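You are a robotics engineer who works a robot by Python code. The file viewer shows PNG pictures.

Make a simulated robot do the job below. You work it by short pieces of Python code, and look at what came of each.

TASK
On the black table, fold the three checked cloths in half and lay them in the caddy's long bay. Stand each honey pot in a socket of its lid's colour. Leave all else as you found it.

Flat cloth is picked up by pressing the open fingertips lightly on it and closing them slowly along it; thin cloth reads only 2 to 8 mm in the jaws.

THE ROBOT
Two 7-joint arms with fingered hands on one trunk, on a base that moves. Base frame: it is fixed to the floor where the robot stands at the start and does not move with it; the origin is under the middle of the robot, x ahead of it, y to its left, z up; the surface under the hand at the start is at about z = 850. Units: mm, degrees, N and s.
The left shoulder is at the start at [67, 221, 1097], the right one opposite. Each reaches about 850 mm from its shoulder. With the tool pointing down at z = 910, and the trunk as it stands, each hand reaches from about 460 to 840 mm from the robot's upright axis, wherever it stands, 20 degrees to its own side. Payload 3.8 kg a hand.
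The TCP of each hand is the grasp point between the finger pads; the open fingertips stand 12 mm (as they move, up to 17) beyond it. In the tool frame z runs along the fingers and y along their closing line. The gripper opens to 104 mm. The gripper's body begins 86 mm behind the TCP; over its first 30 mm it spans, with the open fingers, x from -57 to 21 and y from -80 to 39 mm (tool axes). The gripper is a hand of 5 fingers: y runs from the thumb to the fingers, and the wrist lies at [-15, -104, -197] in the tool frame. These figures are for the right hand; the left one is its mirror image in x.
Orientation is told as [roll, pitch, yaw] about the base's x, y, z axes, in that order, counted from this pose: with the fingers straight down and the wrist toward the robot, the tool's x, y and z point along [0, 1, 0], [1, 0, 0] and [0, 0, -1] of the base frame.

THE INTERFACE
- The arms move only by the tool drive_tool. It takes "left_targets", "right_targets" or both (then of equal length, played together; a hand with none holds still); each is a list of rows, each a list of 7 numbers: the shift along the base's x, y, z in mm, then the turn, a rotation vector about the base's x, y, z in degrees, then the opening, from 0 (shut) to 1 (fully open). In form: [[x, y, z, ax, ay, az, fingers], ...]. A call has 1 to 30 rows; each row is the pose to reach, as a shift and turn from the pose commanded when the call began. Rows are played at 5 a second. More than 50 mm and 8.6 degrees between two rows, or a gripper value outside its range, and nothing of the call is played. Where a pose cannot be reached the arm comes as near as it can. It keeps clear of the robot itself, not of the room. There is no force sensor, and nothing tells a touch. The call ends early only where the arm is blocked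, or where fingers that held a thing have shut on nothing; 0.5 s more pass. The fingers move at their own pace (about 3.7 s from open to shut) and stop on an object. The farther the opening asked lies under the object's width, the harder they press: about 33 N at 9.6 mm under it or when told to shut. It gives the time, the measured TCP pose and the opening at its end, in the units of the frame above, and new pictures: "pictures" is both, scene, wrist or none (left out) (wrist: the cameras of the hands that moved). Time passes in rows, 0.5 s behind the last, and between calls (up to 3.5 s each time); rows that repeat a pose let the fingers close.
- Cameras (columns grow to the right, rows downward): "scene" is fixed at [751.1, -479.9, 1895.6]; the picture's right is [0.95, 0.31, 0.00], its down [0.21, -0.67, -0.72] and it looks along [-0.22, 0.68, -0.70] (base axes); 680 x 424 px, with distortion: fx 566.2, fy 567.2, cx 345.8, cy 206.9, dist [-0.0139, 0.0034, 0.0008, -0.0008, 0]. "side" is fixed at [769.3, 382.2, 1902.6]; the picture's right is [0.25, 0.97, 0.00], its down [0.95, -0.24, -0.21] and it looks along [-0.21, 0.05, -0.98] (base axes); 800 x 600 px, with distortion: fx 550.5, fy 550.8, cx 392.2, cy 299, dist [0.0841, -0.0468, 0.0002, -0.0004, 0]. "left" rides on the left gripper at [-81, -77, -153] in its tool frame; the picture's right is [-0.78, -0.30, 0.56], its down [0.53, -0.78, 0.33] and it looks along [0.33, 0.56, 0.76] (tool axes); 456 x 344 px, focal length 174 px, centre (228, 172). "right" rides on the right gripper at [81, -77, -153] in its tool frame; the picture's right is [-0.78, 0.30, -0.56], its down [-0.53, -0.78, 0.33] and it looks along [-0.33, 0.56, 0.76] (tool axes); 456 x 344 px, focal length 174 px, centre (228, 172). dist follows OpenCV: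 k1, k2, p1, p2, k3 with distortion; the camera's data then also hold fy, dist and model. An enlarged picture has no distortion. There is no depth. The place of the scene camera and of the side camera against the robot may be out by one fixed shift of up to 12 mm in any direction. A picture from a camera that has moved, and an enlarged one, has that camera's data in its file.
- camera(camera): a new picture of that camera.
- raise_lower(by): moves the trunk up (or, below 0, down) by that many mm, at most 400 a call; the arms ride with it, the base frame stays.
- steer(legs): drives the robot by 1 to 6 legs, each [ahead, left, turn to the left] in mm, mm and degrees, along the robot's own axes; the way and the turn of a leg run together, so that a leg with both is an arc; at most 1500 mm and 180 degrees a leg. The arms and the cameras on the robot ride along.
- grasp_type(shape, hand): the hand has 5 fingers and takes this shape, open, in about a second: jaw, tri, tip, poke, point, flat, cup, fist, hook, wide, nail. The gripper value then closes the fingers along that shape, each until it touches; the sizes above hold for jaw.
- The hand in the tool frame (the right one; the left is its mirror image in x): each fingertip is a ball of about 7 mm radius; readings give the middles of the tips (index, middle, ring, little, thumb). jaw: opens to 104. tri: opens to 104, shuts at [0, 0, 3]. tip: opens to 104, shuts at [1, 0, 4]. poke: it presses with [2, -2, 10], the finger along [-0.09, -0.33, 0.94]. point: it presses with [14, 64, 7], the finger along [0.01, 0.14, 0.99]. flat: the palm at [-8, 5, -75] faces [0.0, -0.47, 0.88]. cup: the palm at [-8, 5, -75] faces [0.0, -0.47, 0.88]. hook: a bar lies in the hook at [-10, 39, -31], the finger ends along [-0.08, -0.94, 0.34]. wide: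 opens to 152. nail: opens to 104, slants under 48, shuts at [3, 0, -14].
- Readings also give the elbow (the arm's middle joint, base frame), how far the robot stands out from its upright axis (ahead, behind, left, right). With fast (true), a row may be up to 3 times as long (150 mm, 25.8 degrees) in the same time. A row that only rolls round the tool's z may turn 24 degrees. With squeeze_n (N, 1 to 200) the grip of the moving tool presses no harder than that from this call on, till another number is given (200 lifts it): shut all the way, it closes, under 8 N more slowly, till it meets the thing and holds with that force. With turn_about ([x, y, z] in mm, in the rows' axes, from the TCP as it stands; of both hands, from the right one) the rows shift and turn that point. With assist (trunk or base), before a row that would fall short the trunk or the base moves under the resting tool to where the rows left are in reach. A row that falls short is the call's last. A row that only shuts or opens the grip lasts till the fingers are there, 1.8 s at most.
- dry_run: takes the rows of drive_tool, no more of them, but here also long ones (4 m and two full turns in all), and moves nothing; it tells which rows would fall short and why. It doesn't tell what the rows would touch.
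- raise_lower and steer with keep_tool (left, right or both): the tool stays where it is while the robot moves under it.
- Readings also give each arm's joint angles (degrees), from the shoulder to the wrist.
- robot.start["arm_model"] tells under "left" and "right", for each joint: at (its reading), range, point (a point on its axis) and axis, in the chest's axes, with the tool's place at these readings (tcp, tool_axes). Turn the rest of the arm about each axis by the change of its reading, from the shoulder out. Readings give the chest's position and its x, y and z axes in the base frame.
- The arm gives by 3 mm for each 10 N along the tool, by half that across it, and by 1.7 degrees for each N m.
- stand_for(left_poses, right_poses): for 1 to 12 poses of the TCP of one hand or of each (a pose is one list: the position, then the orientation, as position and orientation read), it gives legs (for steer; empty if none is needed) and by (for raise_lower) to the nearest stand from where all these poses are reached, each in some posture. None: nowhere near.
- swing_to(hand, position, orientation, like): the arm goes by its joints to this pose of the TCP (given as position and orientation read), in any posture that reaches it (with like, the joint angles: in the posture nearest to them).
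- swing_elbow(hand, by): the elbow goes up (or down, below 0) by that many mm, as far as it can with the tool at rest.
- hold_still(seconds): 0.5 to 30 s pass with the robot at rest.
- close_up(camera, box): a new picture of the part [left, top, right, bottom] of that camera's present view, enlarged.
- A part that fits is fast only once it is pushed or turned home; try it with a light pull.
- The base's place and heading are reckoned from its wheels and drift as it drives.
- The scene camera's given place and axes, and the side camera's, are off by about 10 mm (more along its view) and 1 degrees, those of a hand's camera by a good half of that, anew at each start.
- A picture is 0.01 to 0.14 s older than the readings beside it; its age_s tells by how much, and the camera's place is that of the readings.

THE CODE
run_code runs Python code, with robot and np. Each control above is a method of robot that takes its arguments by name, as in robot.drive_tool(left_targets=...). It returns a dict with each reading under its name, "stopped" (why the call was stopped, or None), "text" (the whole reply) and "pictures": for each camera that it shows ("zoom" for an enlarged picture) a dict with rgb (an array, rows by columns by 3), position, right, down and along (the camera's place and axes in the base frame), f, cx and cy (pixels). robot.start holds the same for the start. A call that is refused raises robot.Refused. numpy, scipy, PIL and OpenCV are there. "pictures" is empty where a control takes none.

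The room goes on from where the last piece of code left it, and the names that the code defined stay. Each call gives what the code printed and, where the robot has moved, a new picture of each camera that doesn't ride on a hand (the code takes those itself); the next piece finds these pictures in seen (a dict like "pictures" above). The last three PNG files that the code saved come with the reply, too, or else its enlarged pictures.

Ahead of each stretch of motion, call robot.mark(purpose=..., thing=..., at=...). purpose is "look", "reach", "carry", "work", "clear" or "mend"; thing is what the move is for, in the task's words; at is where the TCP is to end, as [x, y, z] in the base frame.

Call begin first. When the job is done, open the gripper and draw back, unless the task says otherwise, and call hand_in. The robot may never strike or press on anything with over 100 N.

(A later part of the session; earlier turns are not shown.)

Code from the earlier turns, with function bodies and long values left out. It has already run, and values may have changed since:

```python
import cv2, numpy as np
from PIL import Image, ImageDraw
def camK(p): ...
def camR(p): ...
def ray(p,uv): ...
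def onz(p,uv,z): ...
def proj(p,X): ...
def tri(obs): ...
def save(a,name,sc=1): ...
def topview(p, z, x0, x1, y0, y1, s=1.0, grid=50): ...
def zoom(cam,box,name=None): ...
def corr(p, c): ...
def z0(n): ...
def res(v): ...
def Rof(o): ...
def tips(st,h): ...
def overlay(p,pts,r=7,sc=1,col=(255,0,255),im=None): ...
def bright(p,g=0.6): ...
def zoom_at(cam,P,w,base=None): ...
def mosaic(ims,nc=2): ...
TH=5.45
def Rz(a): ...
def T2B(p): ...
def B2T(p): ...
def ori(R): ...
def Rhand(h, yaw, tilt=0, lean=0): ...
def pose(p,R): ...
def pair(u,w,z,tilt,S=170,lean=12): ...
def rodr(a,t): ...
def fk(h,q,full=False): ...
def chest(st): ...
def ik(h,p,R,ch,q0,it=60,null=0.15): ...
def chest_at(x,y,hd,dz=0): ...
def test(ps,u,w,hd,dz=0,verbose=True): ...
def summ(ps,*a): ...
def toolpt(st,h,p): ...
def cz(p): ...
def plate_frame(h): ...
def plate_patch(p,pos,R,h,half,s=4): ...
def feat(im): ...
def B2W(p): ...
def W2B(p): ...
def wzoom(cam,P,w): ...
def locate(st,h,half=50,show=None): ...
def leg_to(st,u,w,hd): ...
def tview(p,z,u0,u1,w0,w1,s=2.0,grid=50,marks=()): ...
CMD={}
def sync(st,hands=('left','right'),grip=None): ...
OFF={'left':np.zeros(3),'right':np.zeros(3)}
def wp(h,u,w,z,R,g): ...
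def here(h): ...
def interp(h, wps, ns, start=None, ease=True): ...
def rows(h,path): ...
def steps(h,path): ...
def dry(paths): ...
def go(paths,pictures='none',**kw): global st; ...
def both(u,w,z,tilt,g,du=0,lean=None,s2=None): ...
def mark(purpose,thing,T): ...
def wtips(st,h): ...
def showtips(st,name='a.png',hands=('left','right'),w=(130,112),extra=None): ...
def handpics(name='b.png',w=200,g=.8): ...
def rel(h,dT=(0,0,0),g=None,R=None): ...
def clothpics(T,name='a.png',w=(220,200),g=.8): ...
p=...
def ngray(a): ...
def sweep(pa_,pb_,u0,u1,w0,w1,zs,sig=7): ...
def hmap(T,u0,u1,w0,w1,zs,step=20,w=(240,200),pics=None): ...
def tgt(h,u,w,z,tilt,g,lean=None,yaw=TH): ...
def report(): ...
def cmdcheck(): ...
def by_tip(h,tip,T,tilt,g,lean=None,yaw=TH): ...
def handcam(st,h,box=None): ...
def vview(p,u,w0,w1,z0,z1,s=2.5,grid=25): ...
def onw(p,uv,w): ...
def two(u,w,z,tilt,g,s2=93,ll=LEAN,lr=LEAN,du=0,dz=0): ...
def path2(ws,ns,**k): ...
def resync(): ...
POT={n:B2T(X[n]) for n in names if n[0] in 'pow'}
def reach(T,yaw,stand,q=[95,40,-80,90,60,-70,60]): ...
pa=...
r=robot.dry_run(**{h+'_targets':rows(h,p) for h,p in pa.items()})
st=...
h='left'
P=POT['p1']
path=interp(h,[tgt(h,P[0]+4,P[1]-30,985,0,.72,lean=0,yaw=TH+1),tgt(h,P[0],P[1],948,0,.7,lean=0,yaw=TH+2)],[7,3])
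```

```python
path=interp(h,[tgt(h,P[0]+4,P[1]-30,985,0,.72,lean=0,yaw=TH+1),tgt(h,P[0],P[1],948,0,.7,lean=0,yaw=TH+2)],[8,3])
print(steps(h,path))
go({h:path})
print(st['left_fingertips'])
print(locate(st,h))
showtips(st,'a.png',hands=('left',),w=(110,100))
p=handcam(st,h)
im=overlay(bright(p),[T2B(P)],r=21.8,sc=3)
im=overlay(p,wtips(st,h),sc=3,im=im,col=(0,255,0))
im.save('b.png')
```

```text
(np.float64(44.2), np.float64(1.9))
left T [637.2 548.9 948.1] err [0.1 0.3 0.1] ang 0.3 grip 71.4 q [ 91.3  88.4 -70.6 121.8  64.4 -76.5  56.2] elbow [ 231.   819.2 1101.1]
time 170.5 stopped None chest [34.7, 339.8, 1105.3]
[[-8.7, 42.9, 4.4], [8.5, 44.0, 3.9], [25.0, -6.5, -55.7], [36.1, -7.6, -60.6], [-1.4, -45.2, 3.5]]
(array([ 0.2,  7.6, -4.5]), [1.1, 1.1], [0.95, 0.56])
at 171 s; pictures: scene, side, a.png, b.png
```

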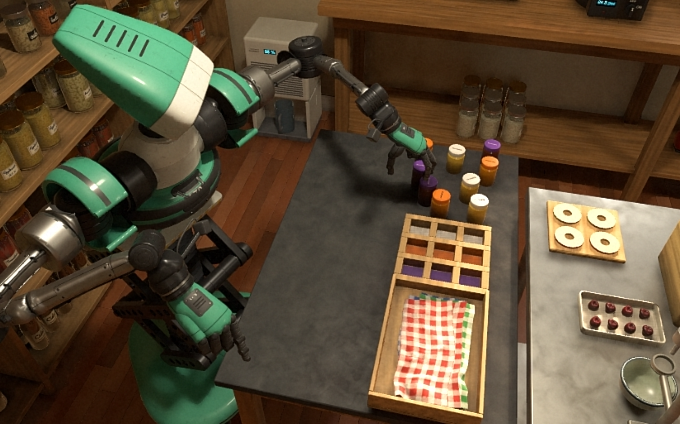

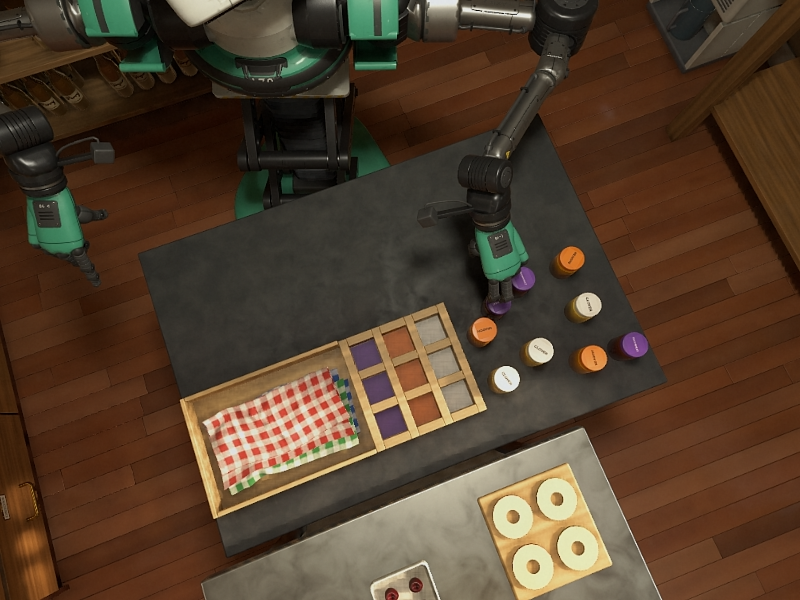

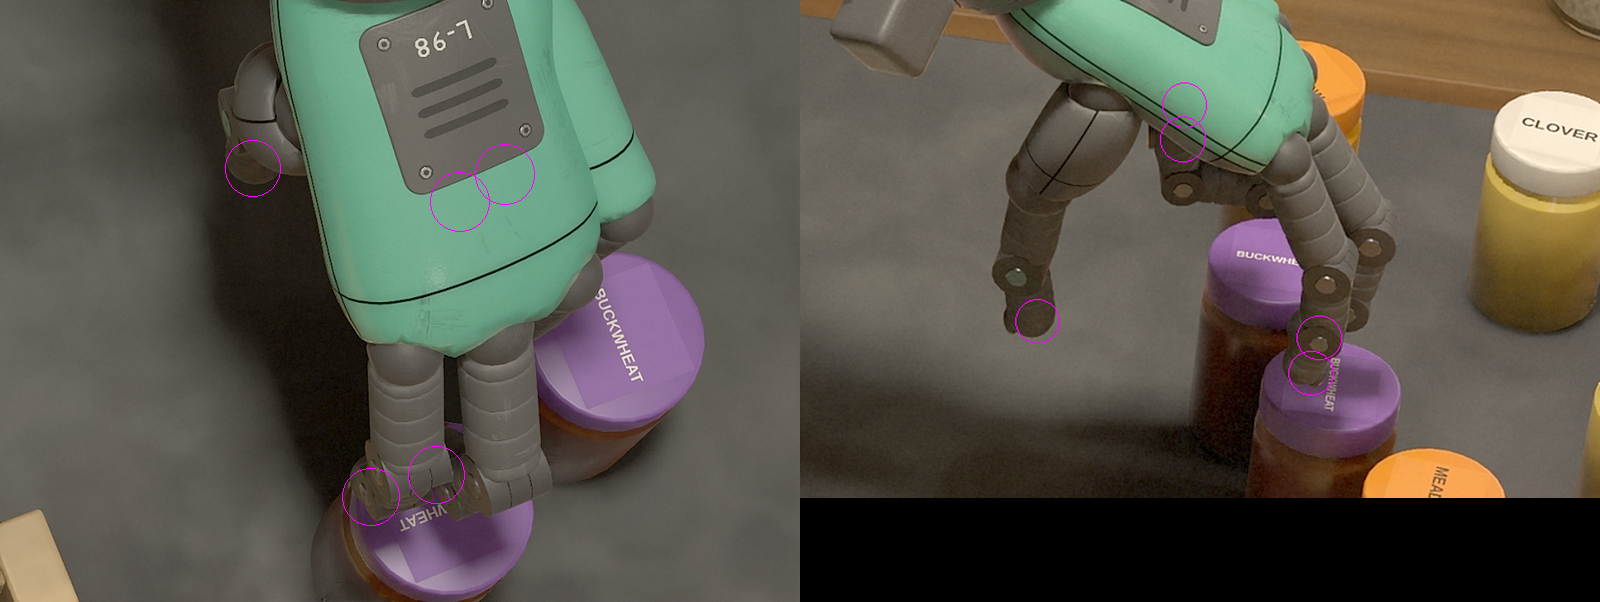

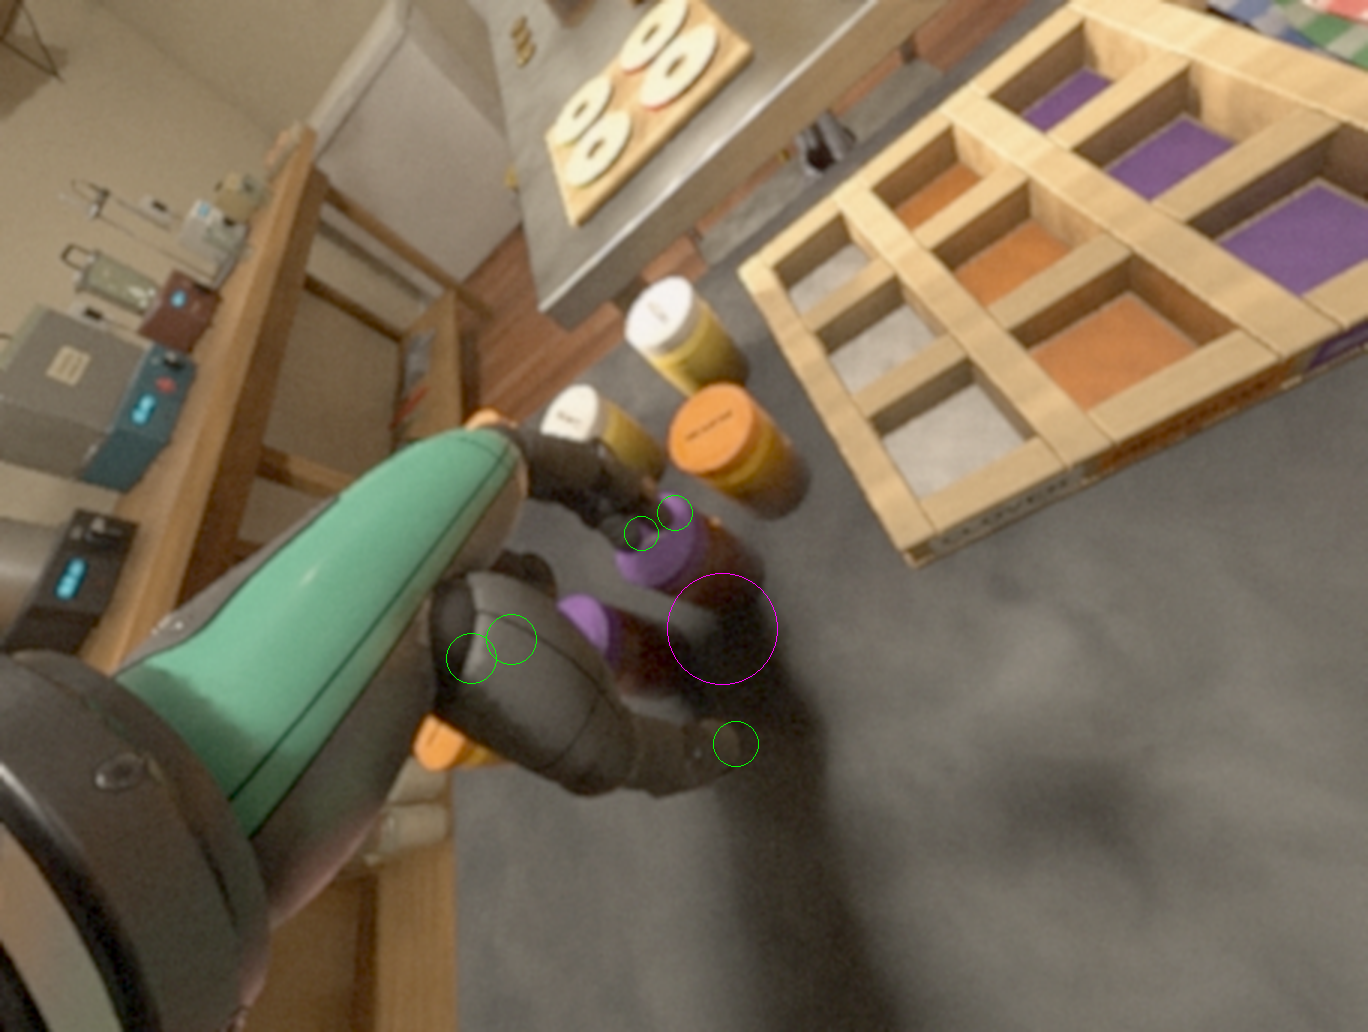

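```python
a=wzoom('side',T2B((700,600,900)),200);b=wzoom('scene',T2B((700,600,900)),170)
ia=overlay(bright(a),[T2B(v) for v in POT.values()],r=21.8)
ib=overlay(bright(b),[T2B(v) for v in POT.values()],r=21.8).resize((968,602),Image.LANCZOS)
mosaic([ia,ib]).save('a.png')
tview(bright(a),921,560,880,480,800,s=3,grid=20,marks=list(POT.values())).save('b.png')
tview(bright(b),921,560,880,480,800,s=3,grid=20,marks=list(POT.values())).save('c.png')
print(np.round(rows(h,path),1)[:,:3]+B2T(B2W(CMD[h][0]))*0)
for p_ in path: print(B2T(B2W(p_[0]))+OFF[h],round(p_[2],2))
print(st['text'])
```

```text
[[  69.5 -265.8   51. ]
 [  63.  -241.7   50.3]
 [  53.6 -206.9   49.2]
 [  42.6 -166.    47.6]
 [  31.3 -123.3   45.6]
 [  20.7  -83.4   43.2]
 [  12.1  -50.6   40.3]
 [   6.8  -29.5   37. ]
 [   3.6  -15.7   25.9]
 [   1.    -4.6    8.8]
 [   0.     0.     0. ]]
[681.  277.4 999. ] 0.99
[676.8 302.  998.3] 0.96
[670.8 337.5 997.2] 0.92
[663.8 379.3 995.6] 0.87
[656.5 422.9 993.6] 0.82
[649.8 463.6 991.2] 0.78
[644.4 497.  988.3] 0.74
[641.1 518.6 985. ] 0.72
[639.2 532.6 973.9] 0.71
[637.7 543.9 956.8] 0.7
[637.1 548.6 948. ] 0.7
time: 170.5
left_position: [577.9, 597.3, 952.1]
left_orientation: [-0.1, 0.0, 7.2]
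left_grip_width: 71.4
left_shape: tri
left_fingertips: [[-8.7, 42.9, 4.4], [8.5, 44.0, 3.9], [25.0, -6.5, -55.7], [36.1, -7.6, -60.6], [-1.4, -45.2, 3.5]]
left_joint angles: [91.3, 88.4, -70.6, 121.8, 64.4, -76.5, 56.2]
left_elbow: [231.0, 819.2, 1101.1]
right_position: [383.5, -18.1, 1009.9]
right_orientation: [0.1, 0.1, -14.1]
right_grip_width: 100.0
right_shape: tip
right_fingertips: [[0.3, 58.0, 2.0], [-9.9, -2.7, -46.3], [-25.6, -6.8, -56.1], [-35.9, -7.9, -62.2], [-0.1, -59.6, 1.0]]
right_joint angles: [95.8, 82.2, -62.0, 132.3, -103.7, 83.2, -130.2]
right_elbow: [15.8, -178.1, 1105.0]
left joints allow a turn about the tool's z of: [200.0, -130.0]
trunk travel left (down, up): [-181.0, 276.0]
robot x, y, heading: [9.4, 349.1, -13.5]
stands out: [560.0, 350.0, 580.0, 580.0]
chest position: [34.7, 339.8, 1105.3]
chest axes: [[0.9517, -0.2344, -0.1981], [0.2392, 0.971, 0.0], [0.1924, -0.0474, 0.9802]]
at 171 s; pictures: a.png, b.png, c.png
```

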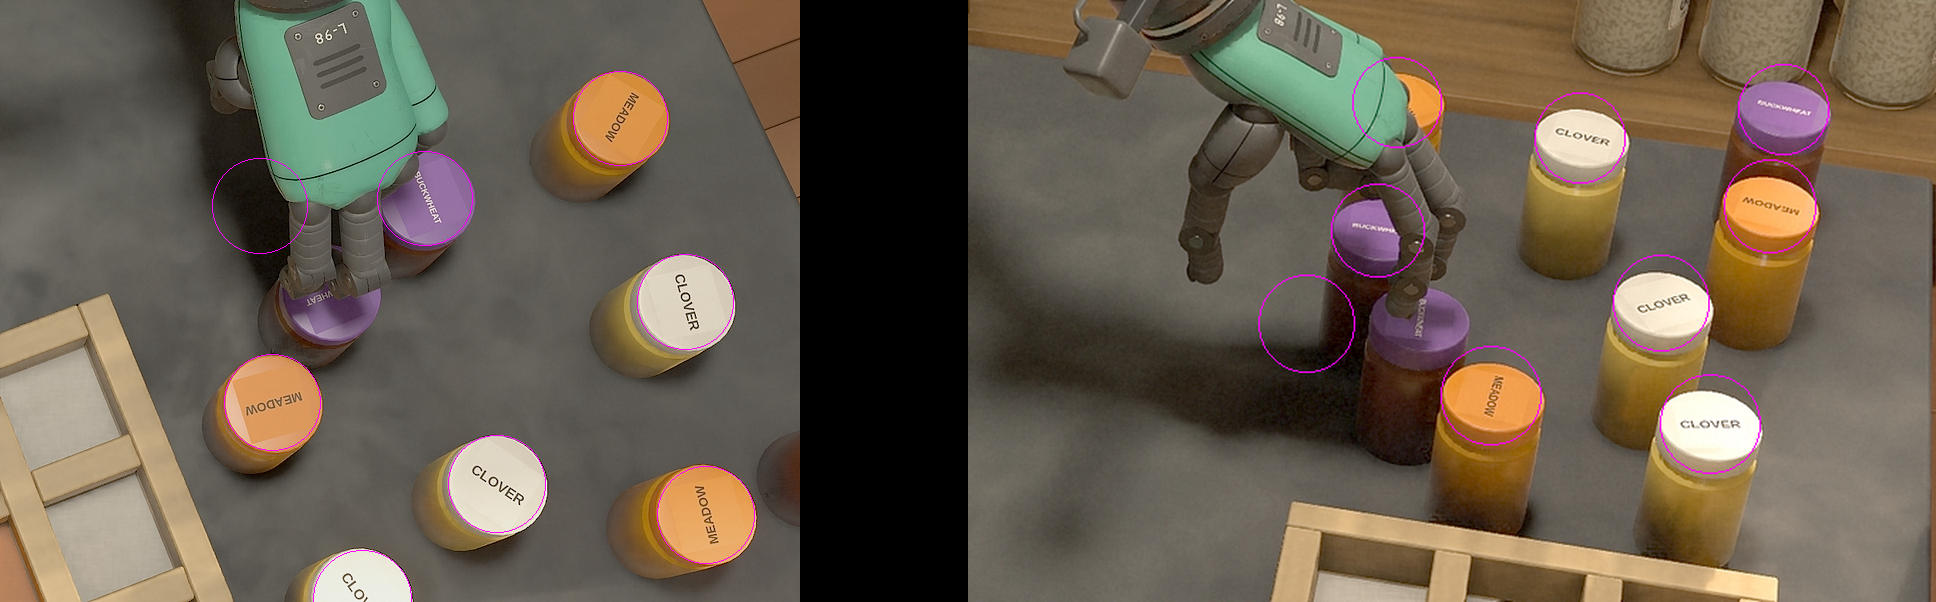

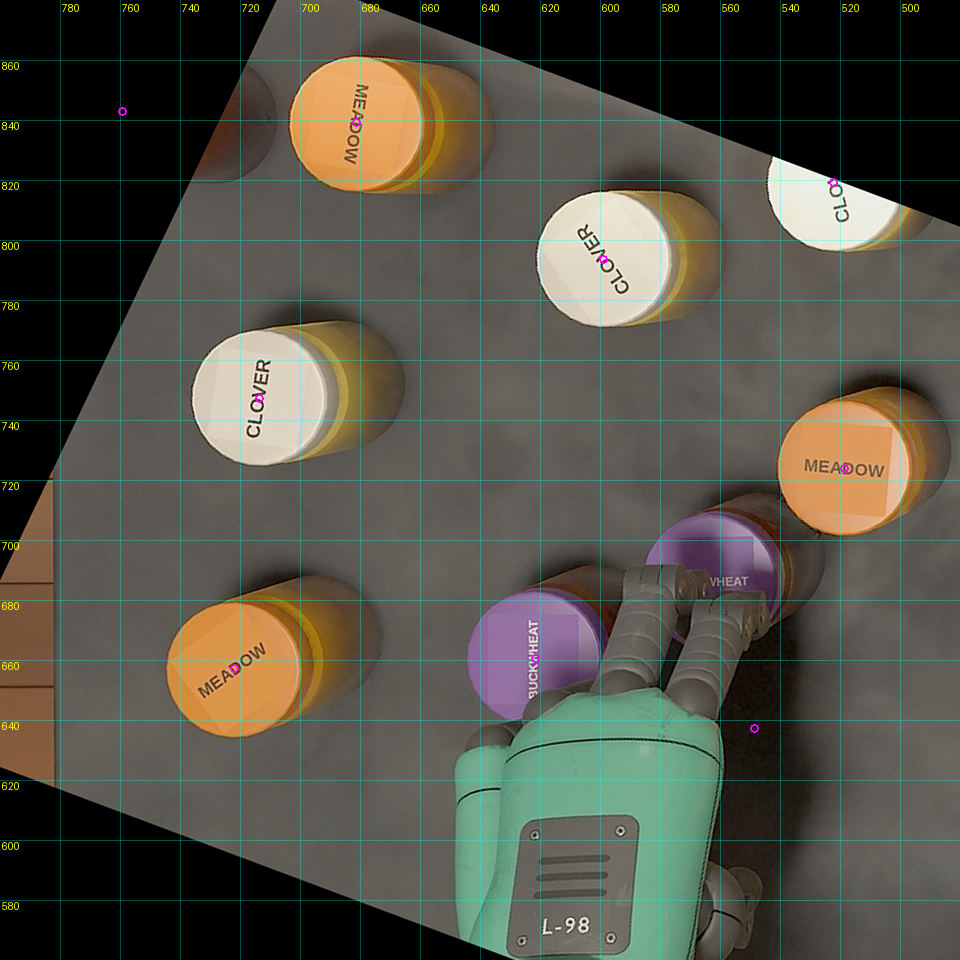

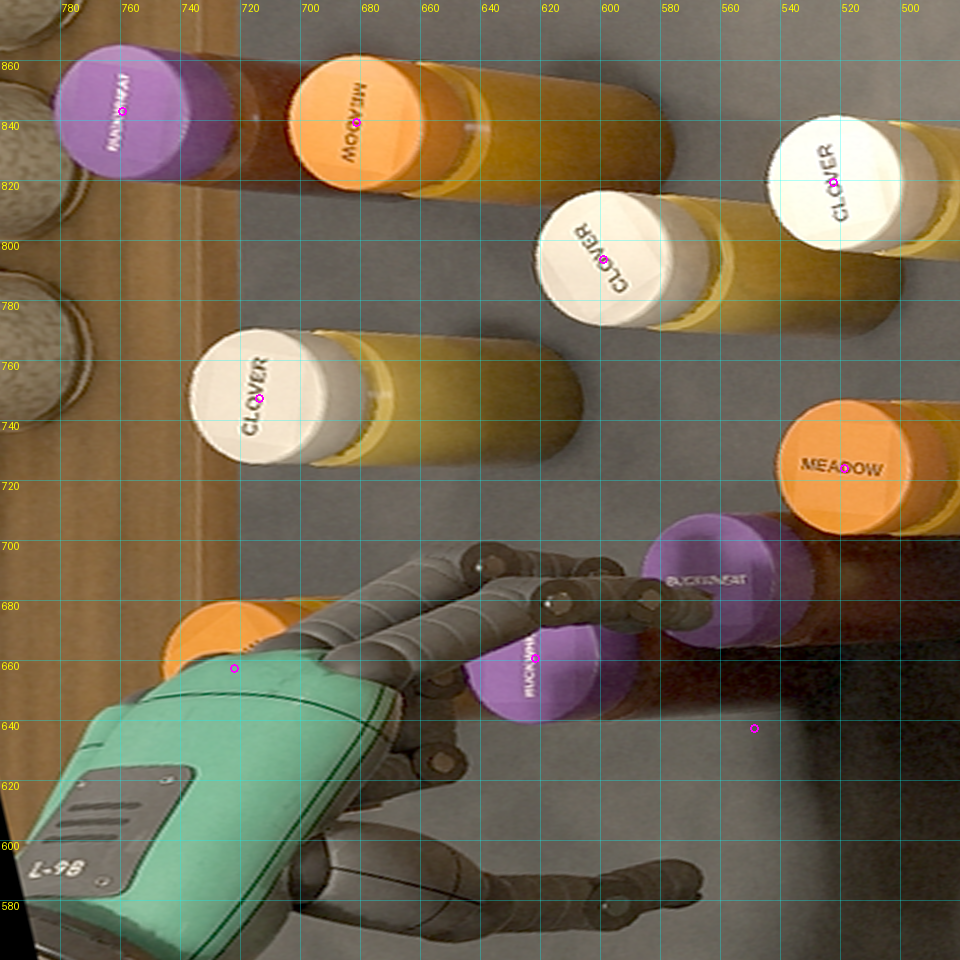

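```python
POT['p1']=np.array([686.7,563.0,921.])
OFF['left']=np.array([3,7.5,-3.5])
P=POT['p1']
mark('reach','purple honey pot',(P[0],P[1],907))
path=interp(h,[tgt(h,P[0],P[1],942,0,.66,lean=0,yaw=TH+13)],[4])
print(steps(h,path))
go({h:path})
print(st['left_fingertips'])
print(locate(st,h))
def hoverpics(P,name='a.png'):
    ims=[]
    for cam,ww in(('side',110),('scene',95)):
        p=wzoom(cam,T2B((P[0],P[1],925)),ww)
        im=overlay(bright(p),wtips(st,h)[[0,1,4]],col=(0,255,0))
        d=ImageDraw.Draw(im);t=np.linspace(0,2*np.pi,40)
        q=proj(p,T2B(np.c_[P[0]+22*np.cos(t),P[1]+22*np.sin(t),np.full(40,P[2])]))
        for x,y in q: d.ellipse([x-1,y-1,x+1,y+1],fill=(255,0,255))
        ims.append(im if cam=='side' else im.resize((968,602),Image.LANCZOS))
    M=Image.new('RGB',(1768,602));M.paste(ims[0],(0,0));M.paste(ims[1],(800,0));M.save(name)
hoverpics(P)
p=handcam(st,h,[168,150,308,256])
im=overlay(bright(p),wtips(st,h)[[0,1,4]],col=(0,255,0),sc=2)
d=ImageDraw.Draw(im);t=np.linspace(0,2*np.pi,40)
for x,y in (proj(p,T2B(np.c_[P[0]+22*np.cos(t),P[1]+22*np.sin(t),np.full(40,P[2])]))+.5)*2: d.ellipse([x-1,y-1,x+1,y+1],fill=(255,0,255))
im.save('b.png')
```

```text
(np.float64(18.5), np.float64(3.8))
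left T [686.4 563.1 941.4] err [-0.3  0.1 -0.6] ang 0.3 grip 67.2 q [ 90.4  79.8 -70.5 110.1  58.6 -81.3  62.2] elbow [ 269.9  800.  1092. ]
time 171.9 stopped None chest [34.7, 339.9, 1105.3]
[[-9.6, 40.2, 3.7], [9.4, 40.9, 4.1], [25.0, -6.5, -55.7], [36.1, -7.6, -60.6], [0.4, -41.7, 3.4]]
(array([ 0.8,  8.4, -5.4]), [1.7, 1.7], [0.93, 0.41])
at 172 s; pictures: scene, side, a.png, b.png
```

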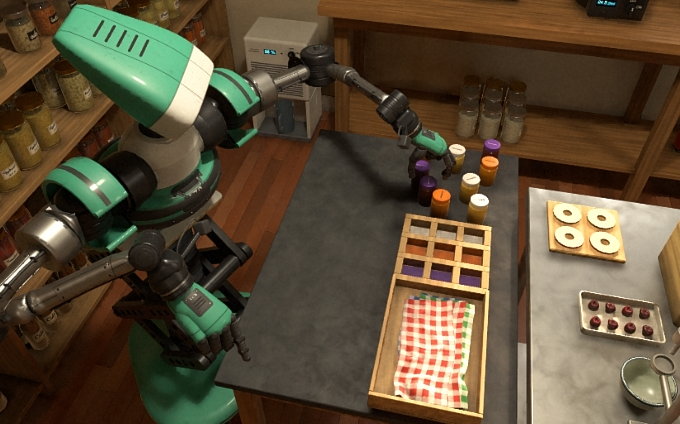

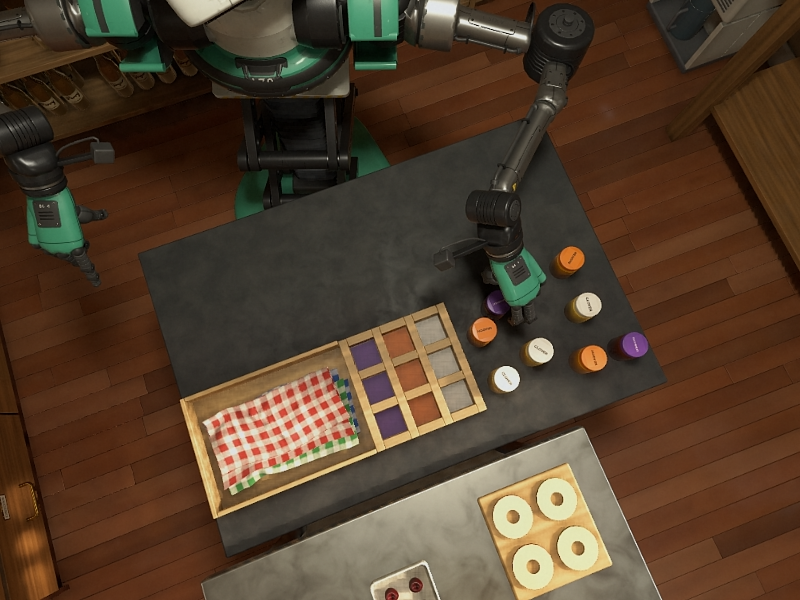

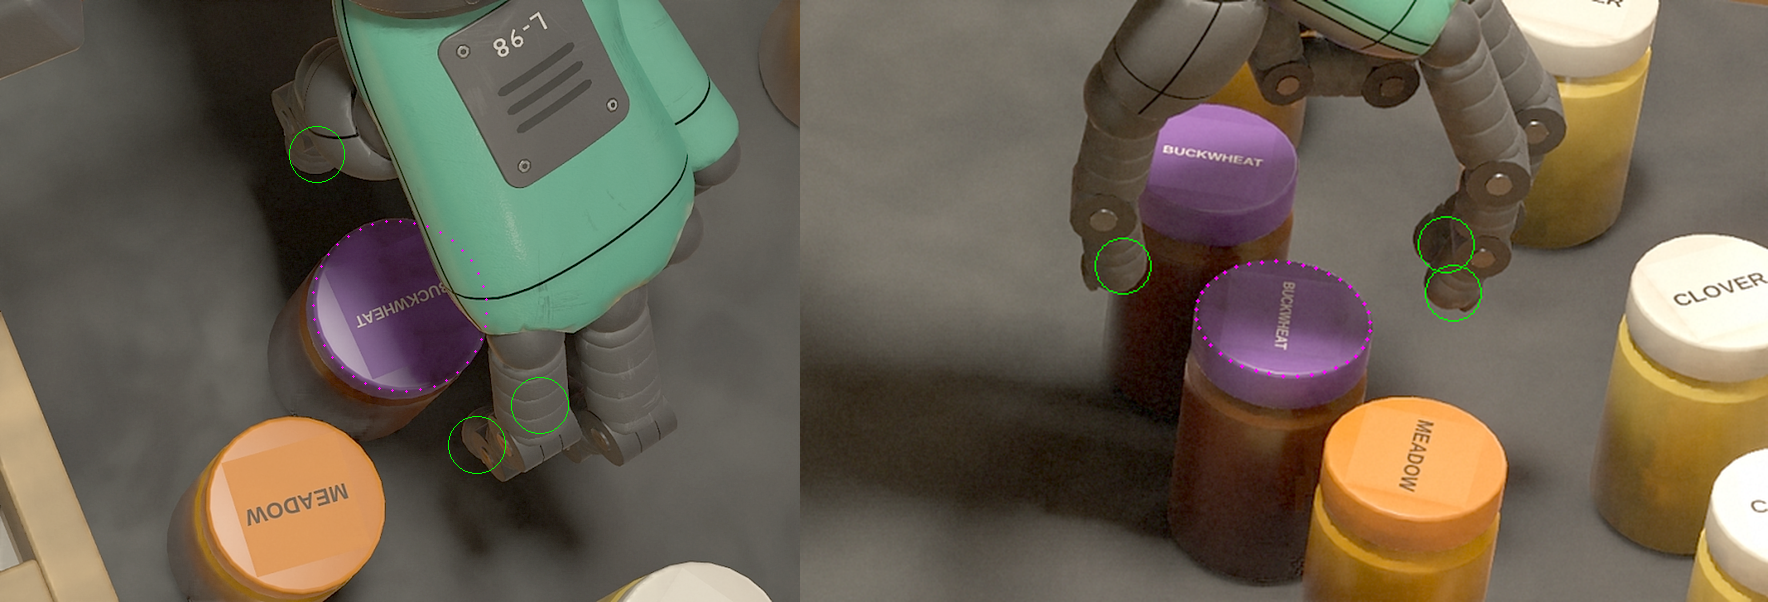

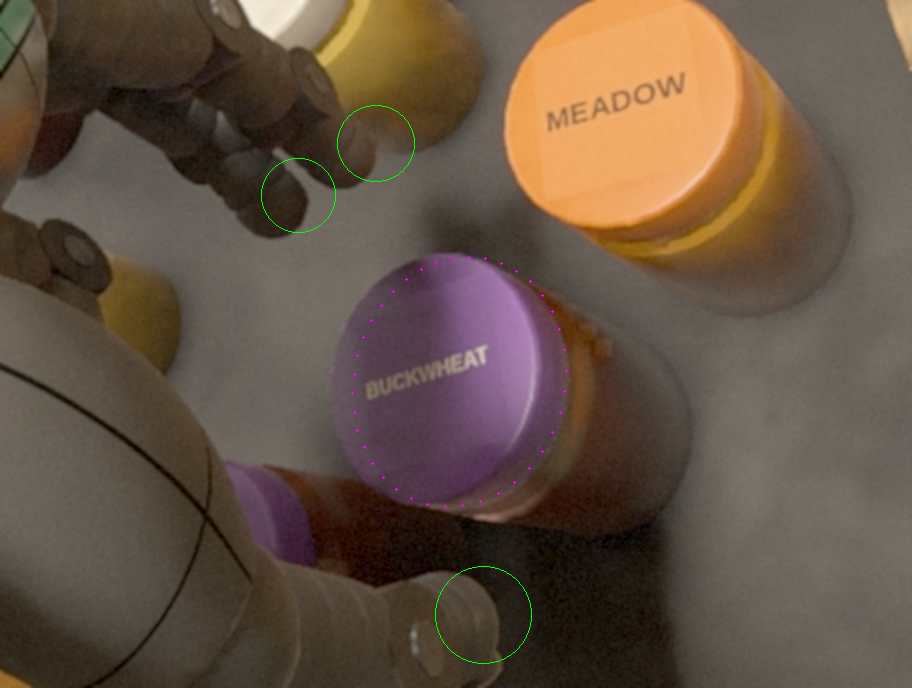

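```python
SOCK={c+str(i):np.array([u,w]) for c,w in(('p',301.7),('o',367.8),('w',434.)) for i,u in((1,685.),(2,751.),(3,817.))}
NAME={'p':'purple honey pot','o':'orange honey pot','w':'white honey pot'}
STAND={k:v.copy() for k,v in POT.items()}   # everything that stands, with its top
ZG=907.
def Tof(x): return B2T(B2W(x[0]))+OFF[h]
def clear_pot(path,skip):
    # least gap of the held pot to the others, along a finely sampled path
    L=np.array([Tof(x) for x in [CMD[h]]+path]);X=np.vstack([np.linspace(a,b,8) for a,b in zip(L,L[1:])]);m=(99,None)
    for k,v in STAND.items():
        if k==skip: continue
        g=np.maximum(np.hypot(X[:,0]-v[0],X[:,1]-v[1])-44,X[:,2]-(ZG-850)-v[2]).min()
        if g<m[0]: m=(round(g,1),k)
    return m
def grasp(k,yaw,d=(0,0)):
    P=POT[k]
    path=interp(h,[tgt(h,P[0]+d[0],P[1]+d[1],ZG,0,.56,lean=0,yaw=TH+yaw)],[3])
    path.append((path[-1][0],path[-1][1],0.))
    go({h:path},squeeze_n=15);print(st['left_fingertips'])
    return 36<st['left_grip_width']<48 and not st['stopped']
def carry_path(k,s,y0,y1,d=(0,0),zh=946):
    A=here(h)[:2];S=SOCK[s]+d;D=S-A;L=np.linalg.norm(D);e=D/L
    f=lambda q,z,t:tgt(h,q[0],q[1],z,0,0.,lean=0,yaw=TH+y0+(y1-y0)*t)
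    n=max(2,int(np.ceil((L-50)/36)),int(np.ceil(abs(y1-y0)*.8/5.5)))
    return interp(h,[f(A,950,0),f(A+5*e,990,.03),f(A+28*e,1002,.12),f(S-22*e,995,.92),f(S-2*e,972,1),f(S,zh,1)],[2,1,1,n,1,2])
def carry(k,s,y0,y1,d=(0,0),zh=946):
    path=carry_path(k,s,y0,y1,d,zh);print('steps',steps(h,path),'gap',clear_pot(path,k),len(path))
    mark('carry',NAME[k[0]],(*SOCK[s],ZG+5))
    go({h:path});print(st['left_fingertips'])
def ring(d,p,c,r,z,sc=1,col=(255,0,255),n=48):
    t=np.linspace(0,2*np.pi,n,endpoint=False)
    for x,y in (proj(p,T2B(np.c_[c[0]+r*np.cos(t),c[1]+r*np.sin(t),np.full(n,z)]))+.5)*sc-.5: d.ellipse([x-1,y-1,x+1,y+1],fill=col)
def square(d,p,c,a,z,sc=1,col=(0,255,255)):
    q=(proj(p,T2B(np.array([[c[0]+i*a,c[1]+j*a,z] for i,j in((-1,-1),(1,-1),(1,1),(-1,1),(-1,-1))])))+.5)*sc-.5
    d.line([tuple(x) for x in q],fill=col)
def sockpics(s,name='a.png',c=None):
    S=SOCK[s];T=here(h);c=S if c is None else c;ims=[];pp=[]
    for cam,ww in(('side',84),('scene',100)):
        p=wzoom(cam,T2B((S[0],S[1],T[2]-28)),ww);pp.append(p)
        im=overlay(bright(p),wtips(st,h)[[0,1,4]],col=(0,255,0));d=ImageDraw.Draw(im)
        ring(d,p,c,22,T[2]+921-ZG);ring(d,p,c,21.8,T[2]+850-ZG,col=(255,255,0));square(d,p,S,25,880.3)
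        ims.append(im if cam=='side' else im.resize((968,602),Image.LANCZOS))
    M=Image.new('RGB',(1768,602));M.paste(ims[0],(0,0));M.paste(ims[1],(800,0));M.save(name);return pp
ok=grasp('p1',13)
if ok:
    pa=carry_path('p1','p3',13,-25);print(steps(h,pa),clear_pot(pa,'p1'))
    if steps(h,pa)[0]<50 and steps(h,pa)[1]<8.6 and clear_pot(pa,'p1')[0]>7:
        carry('p1','p3',13,-25)
        print(locate(st,h));pp=sockpics('p3')
        p=handcam(st,h,[168,150,308,256]);save(bright(p)['rgb'],'b.png',2)
```

```text
left T [686.7 563.4 906.7] err [-0.   0.4 -0.3] ang 0.2 grip 39.2 q [ 86.6  80.5 -72.3 110.7  55.8 -76.9  64.8] elbow [ 267.   802.  1087.1]
time 174.6 stopped None chest [34.7, 339.9, 1105.3]
[[-9.2, 28.0, 4.2], [8.6, 25.9, 2.9], [24.9, -6.4, -60.2], [36.2, -8.5, -65.7], [0.2, -27.3, 3.0]]
(np.float64(40.3), np.float64(4.7)) (np.float64(9.6), 'o3')
steps (np.float64(40.3), np.float64(4.7)) gap (np.float64(9.6), 'o3') 14
left T [816.7 301.7 946.3] err [-0.3  0.   0.3] ang 0.1 grip 36.8 q [ 97.2  28.3 -70.6  54.   65.  -66.6  19.2] elbow [ 415.2  590.9 1088.1]
time 178.4 stopped None chest [34.9, 339.8, 1105.7]
[[-9.2, 28.0, 4.2], [9.2, 25.0, 3.7], [24.3, -4.0, -65.7], [36.6, -5.9, -70.0], [-1.0, -27.5, 3.3]]
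(array([ 1.7,  8.9, -4. ]), [0.2, 0.2], [0.9, 0.88])
at 178 s; pictures: scene, side, a.png, b.png
```

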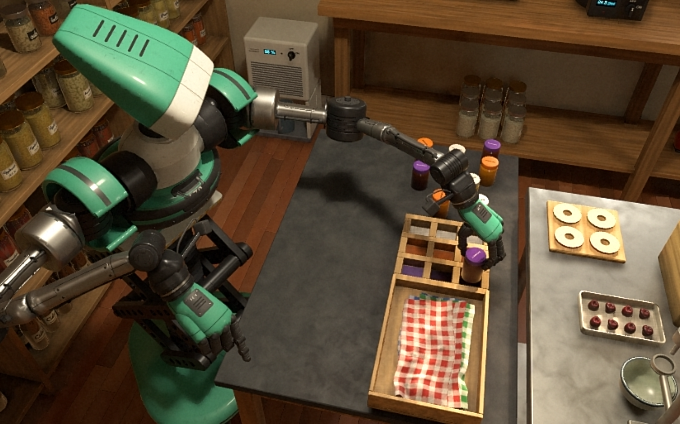

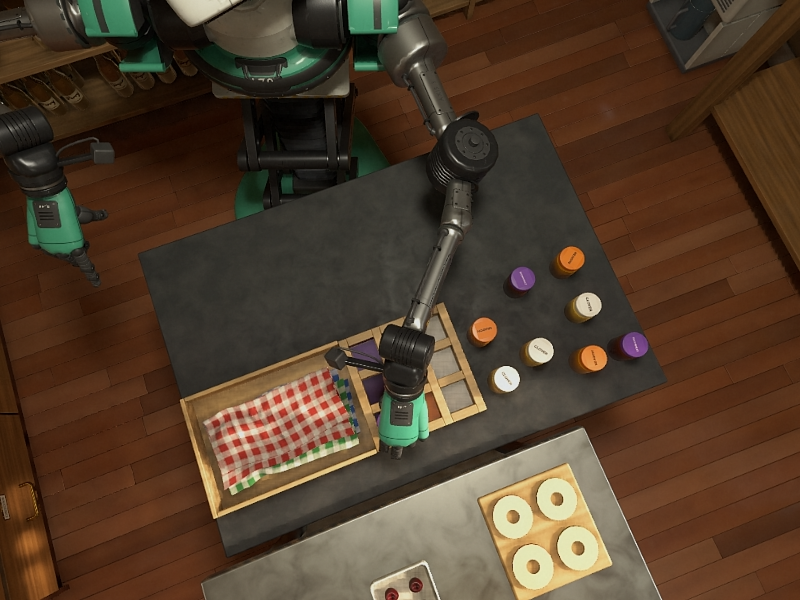

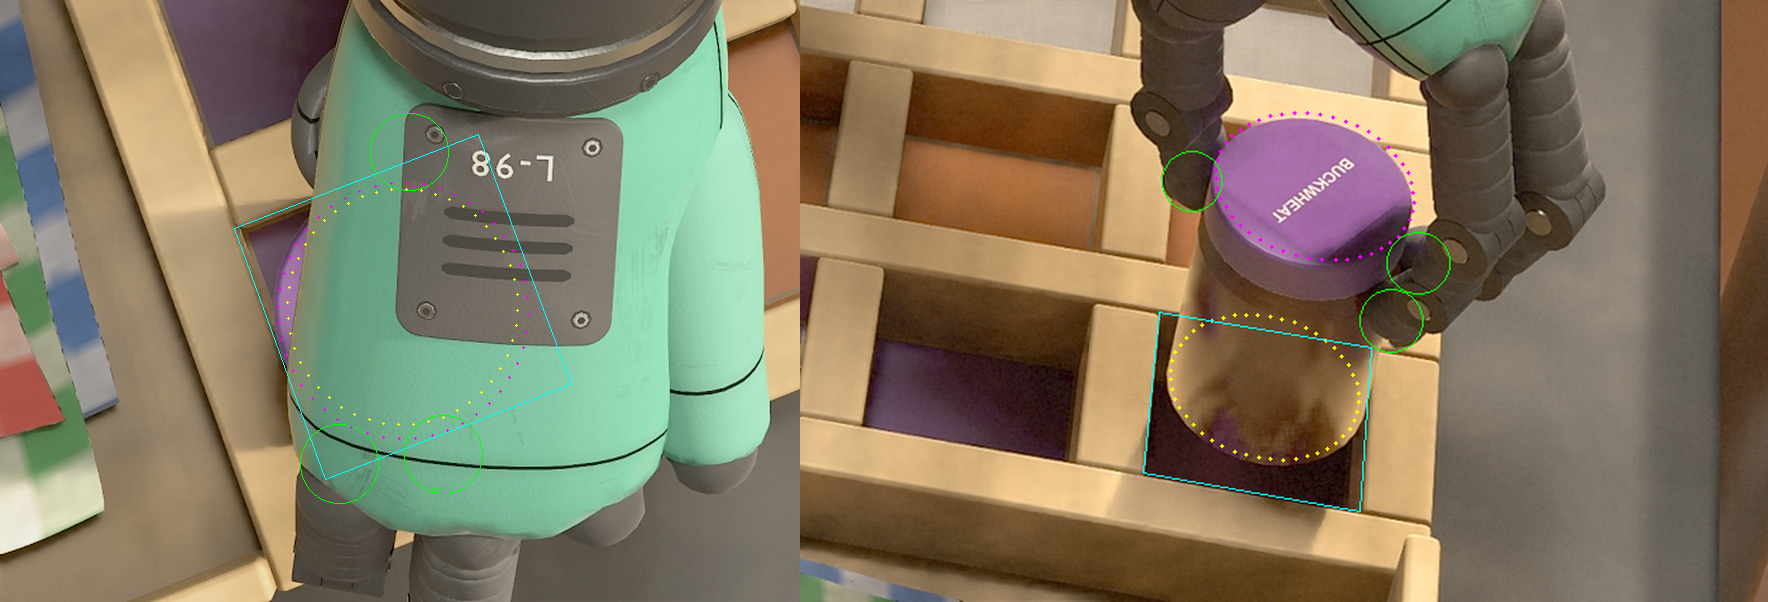

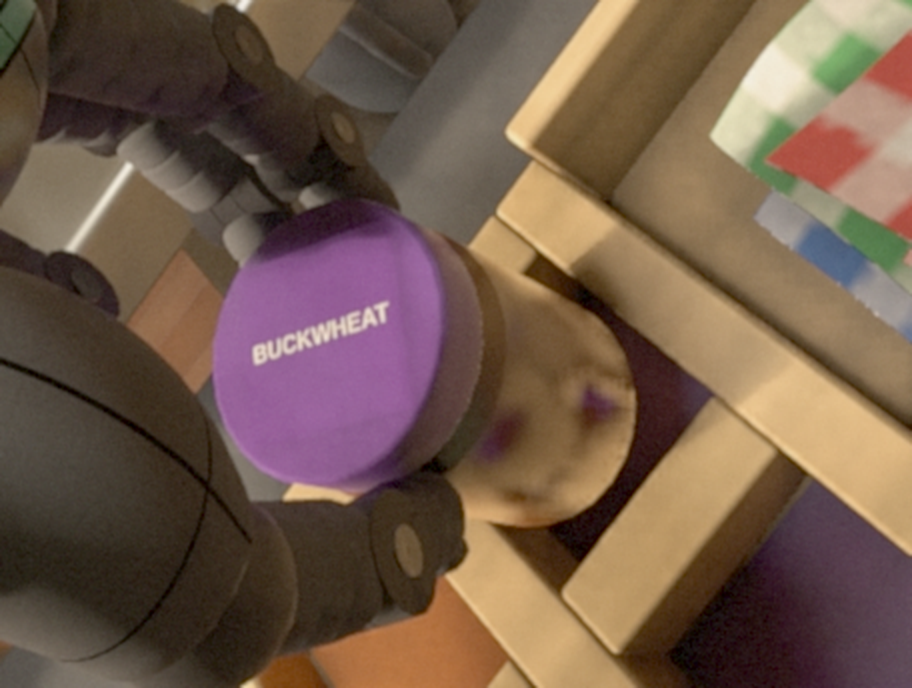

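```python
def lower(s,yaw,d,z=911.):
    S=SOCK[s]+d
    path=interp(h,[tgt(h,S[0],S[1],937,0,0.,lean=0,yaw=TH+yaw),tgt(h,S[0],S[1],z,0,0.,lean=0,yaw=TH+yaw)],[1,3])
    go({h:path});print(st['left_fingertips'])
lower('p3',-25,np.array([-.4,1.2]))
pp=sockpics('p3')
p=handcam(st,h,[168,150,308,256]);save(bright(p)['rgb'],'b.png',2)
```

```text
left T [816.7 303.2 914.7] err [0.  0.3 3.7] ang 0.2 grip 36.8 q [ 95.4  29.5 -73.6  55.2  65.7 -62.8  20.7] elbow [ 414.3  597.2 1077.2]
time 179.6 stopped None chest [34.7, 339.9, 1104.5]
[[-9.2, 28.0, 4.2], [9.2, 25.0, 3.7], [24.3, -4.0, -65.7], [36.6, -5.9, -70.0], [-1.0, -27.5, 3.3]]
at 180 s; pictures: scene, side, a.png, b.png
```

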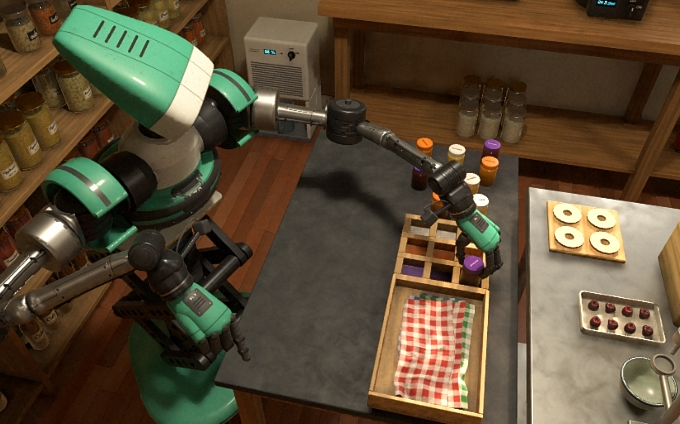

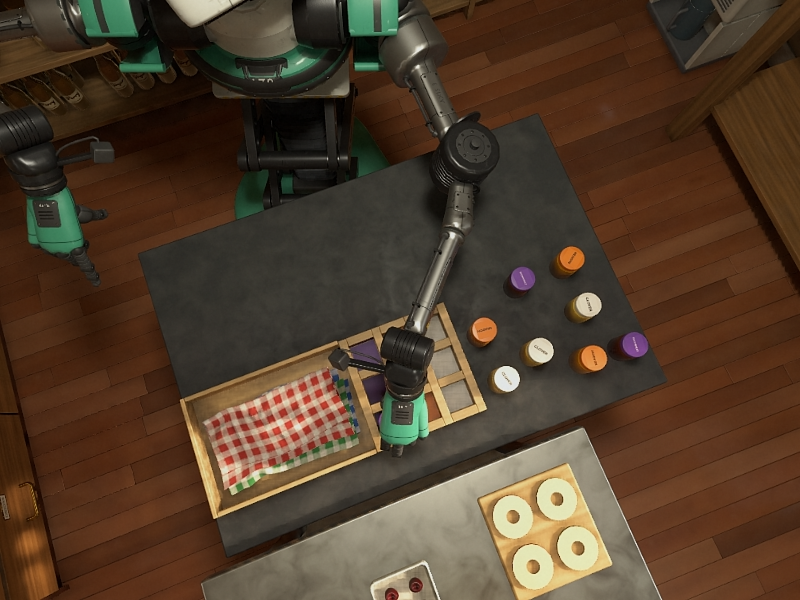

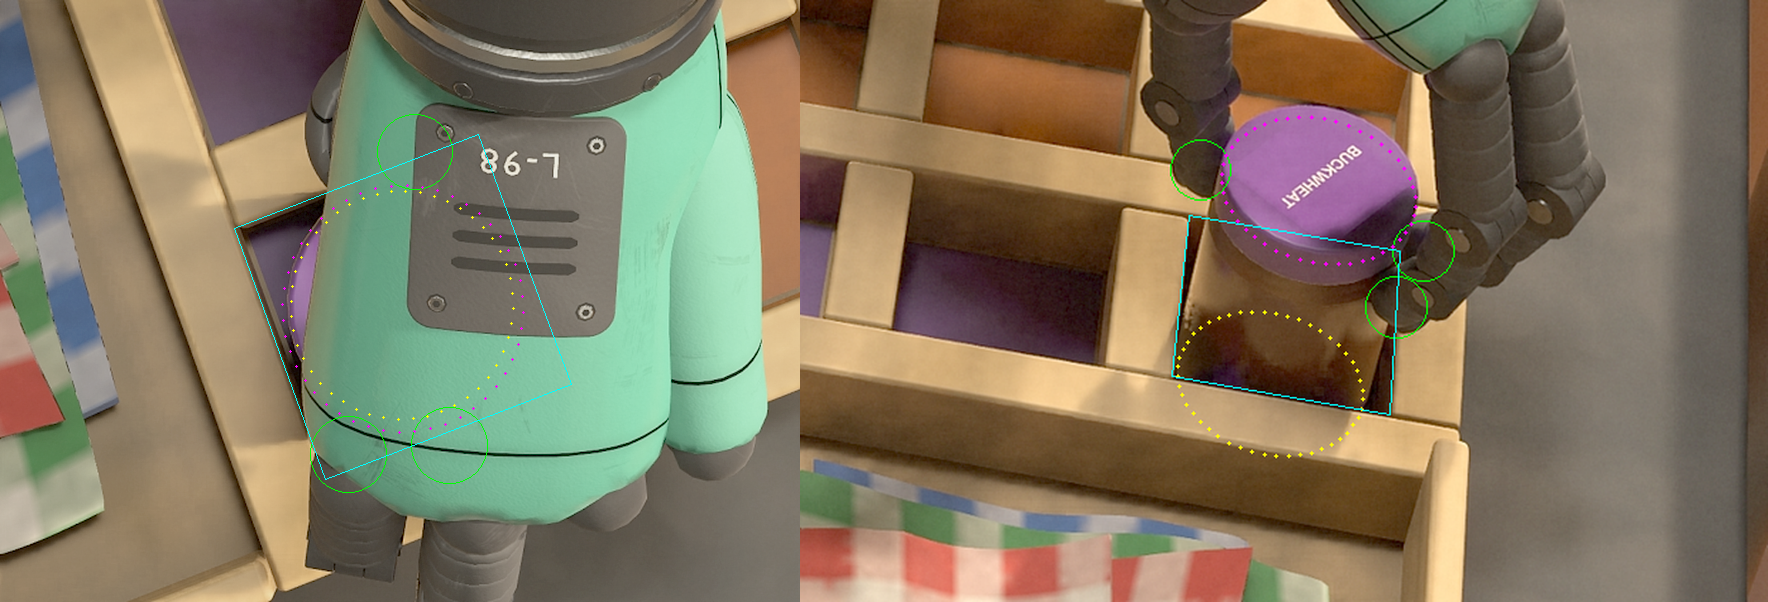

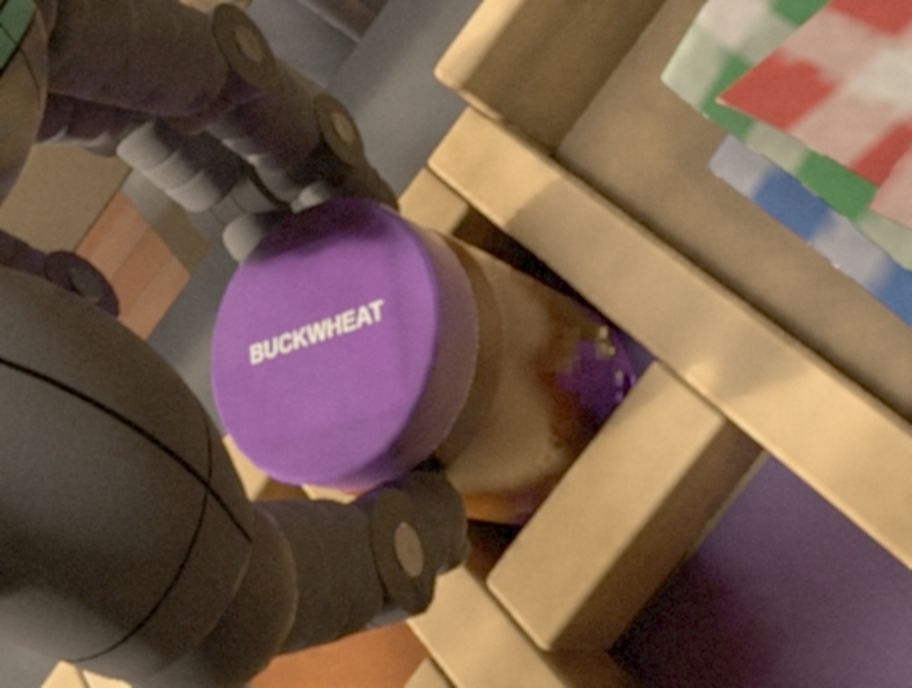

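```python
def leave_and_reach(k,s,y0,k2,y1):
    # open a little, rise, and go on to just above the next pot
    STAND[k]=np.r_[SOCK[s],929.]
    A=here(h)[:2];P=POT[k2];D=P[:2]-A;L=np.linalg.norm(D);e=D/L
    f=lambda q,z,t,g:tgt(h,q[0],q[1],z,0,g,lean=0,yaw=TH+y0+(y1-y0)*t)
    mark('clear',NAME[k[0]],(A[0],A[1],955))
    go({h:[rel(h,g=.54)]});print(st['left_fingertips'])
    n=max(2,int(np.ceil((L-45)/37)),int(np.ceil(abs(y1-y0)*.8/5.5)))
    path=interp(h,[f(A,926,0,.54),f(A+2*e,951,.01,.54),f(A+22*e,969,.1,.57),f(P[:2]-23*e,964,.92,.66),f(P[:2]-4*e,951,.99,.66),f(P[:2],942,1,.66)],[1,1,1,n,1,1])
    print('steps',steps(h,path),len(path))
    mark('reach',NAME[k2[0]],(P[0],P[1],ZG))
    go({h:path});print(st['left_fingertips'])
    print(locate(st,h));hoverpics(P)
    a=wzoom('side',T2B((745,520,900)),330)
    im=bright(a);im=Image.fromarray(im['rgb']);d=ImageDraw.Draw(im)
    for v in STAND.values(): ring(d,a,v,22,v[2],n=24)
    b=wzoom('scene',T2B((745,500,900)),270);ib=Image.fromarray(bright(b)['rgb']);d=ImageDraw.Draw(ib)
    for v in STAND.values(): ring(d,b,v,22,v[2],n=24)
    M=Image.new('RGB',(1768,602));M.paste(im,(0,0));M.paste(ib.resize((968,602),Image.LANCZOS),(800,0));M.save('b.png')
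leave_and_reach('p1','p3',-25,'p2',11)
```

```text
left T [816.4 303.1 912. ] err [-0.3  0.2  1. ] ang 0.2 grip 57.2 q [ 95.2  29.6 -73.6  55.5  65.6 -62.8  20.8] elbow [ 414.   596.9 1075. ]
time 181.1 stopped None chest [35.4, 339.7, 1104.0]
[[-9.5, 34.8, 3.6], [9.2, 34.6, 4.0], [25.2, -7.0, -56.6], [35.6, -8.5, -63.6], [-0.1, -36.7, 3.0]]
steps (np.float64(40.0), np.float64(3.5)) 14
left T [660.  621.7 942.4] err [-0.6  0.2  0.4] ang 0.3 grip 70.0 q [ 88.5  92.7 -69.5 114.7  64.2 -74.3  55.2] elbow [ 211.   826.  1104.1]
time 184.4 stopped None chest [35.1, 339.8, 1104.9]
[[-9.5, 40.4, 3.7], [9.1, 41.1, 4.3], [24.7, -7.1, -54.6], [36.1, -7.8, -61.5], [-0.7, -42.2, 2.8]]
(array([-0.4,  8.7, -5.1]), [1.6, 1.6], [0.93, 0.39])
at 184 s; pictures: scene, side, a.png, b.png
```

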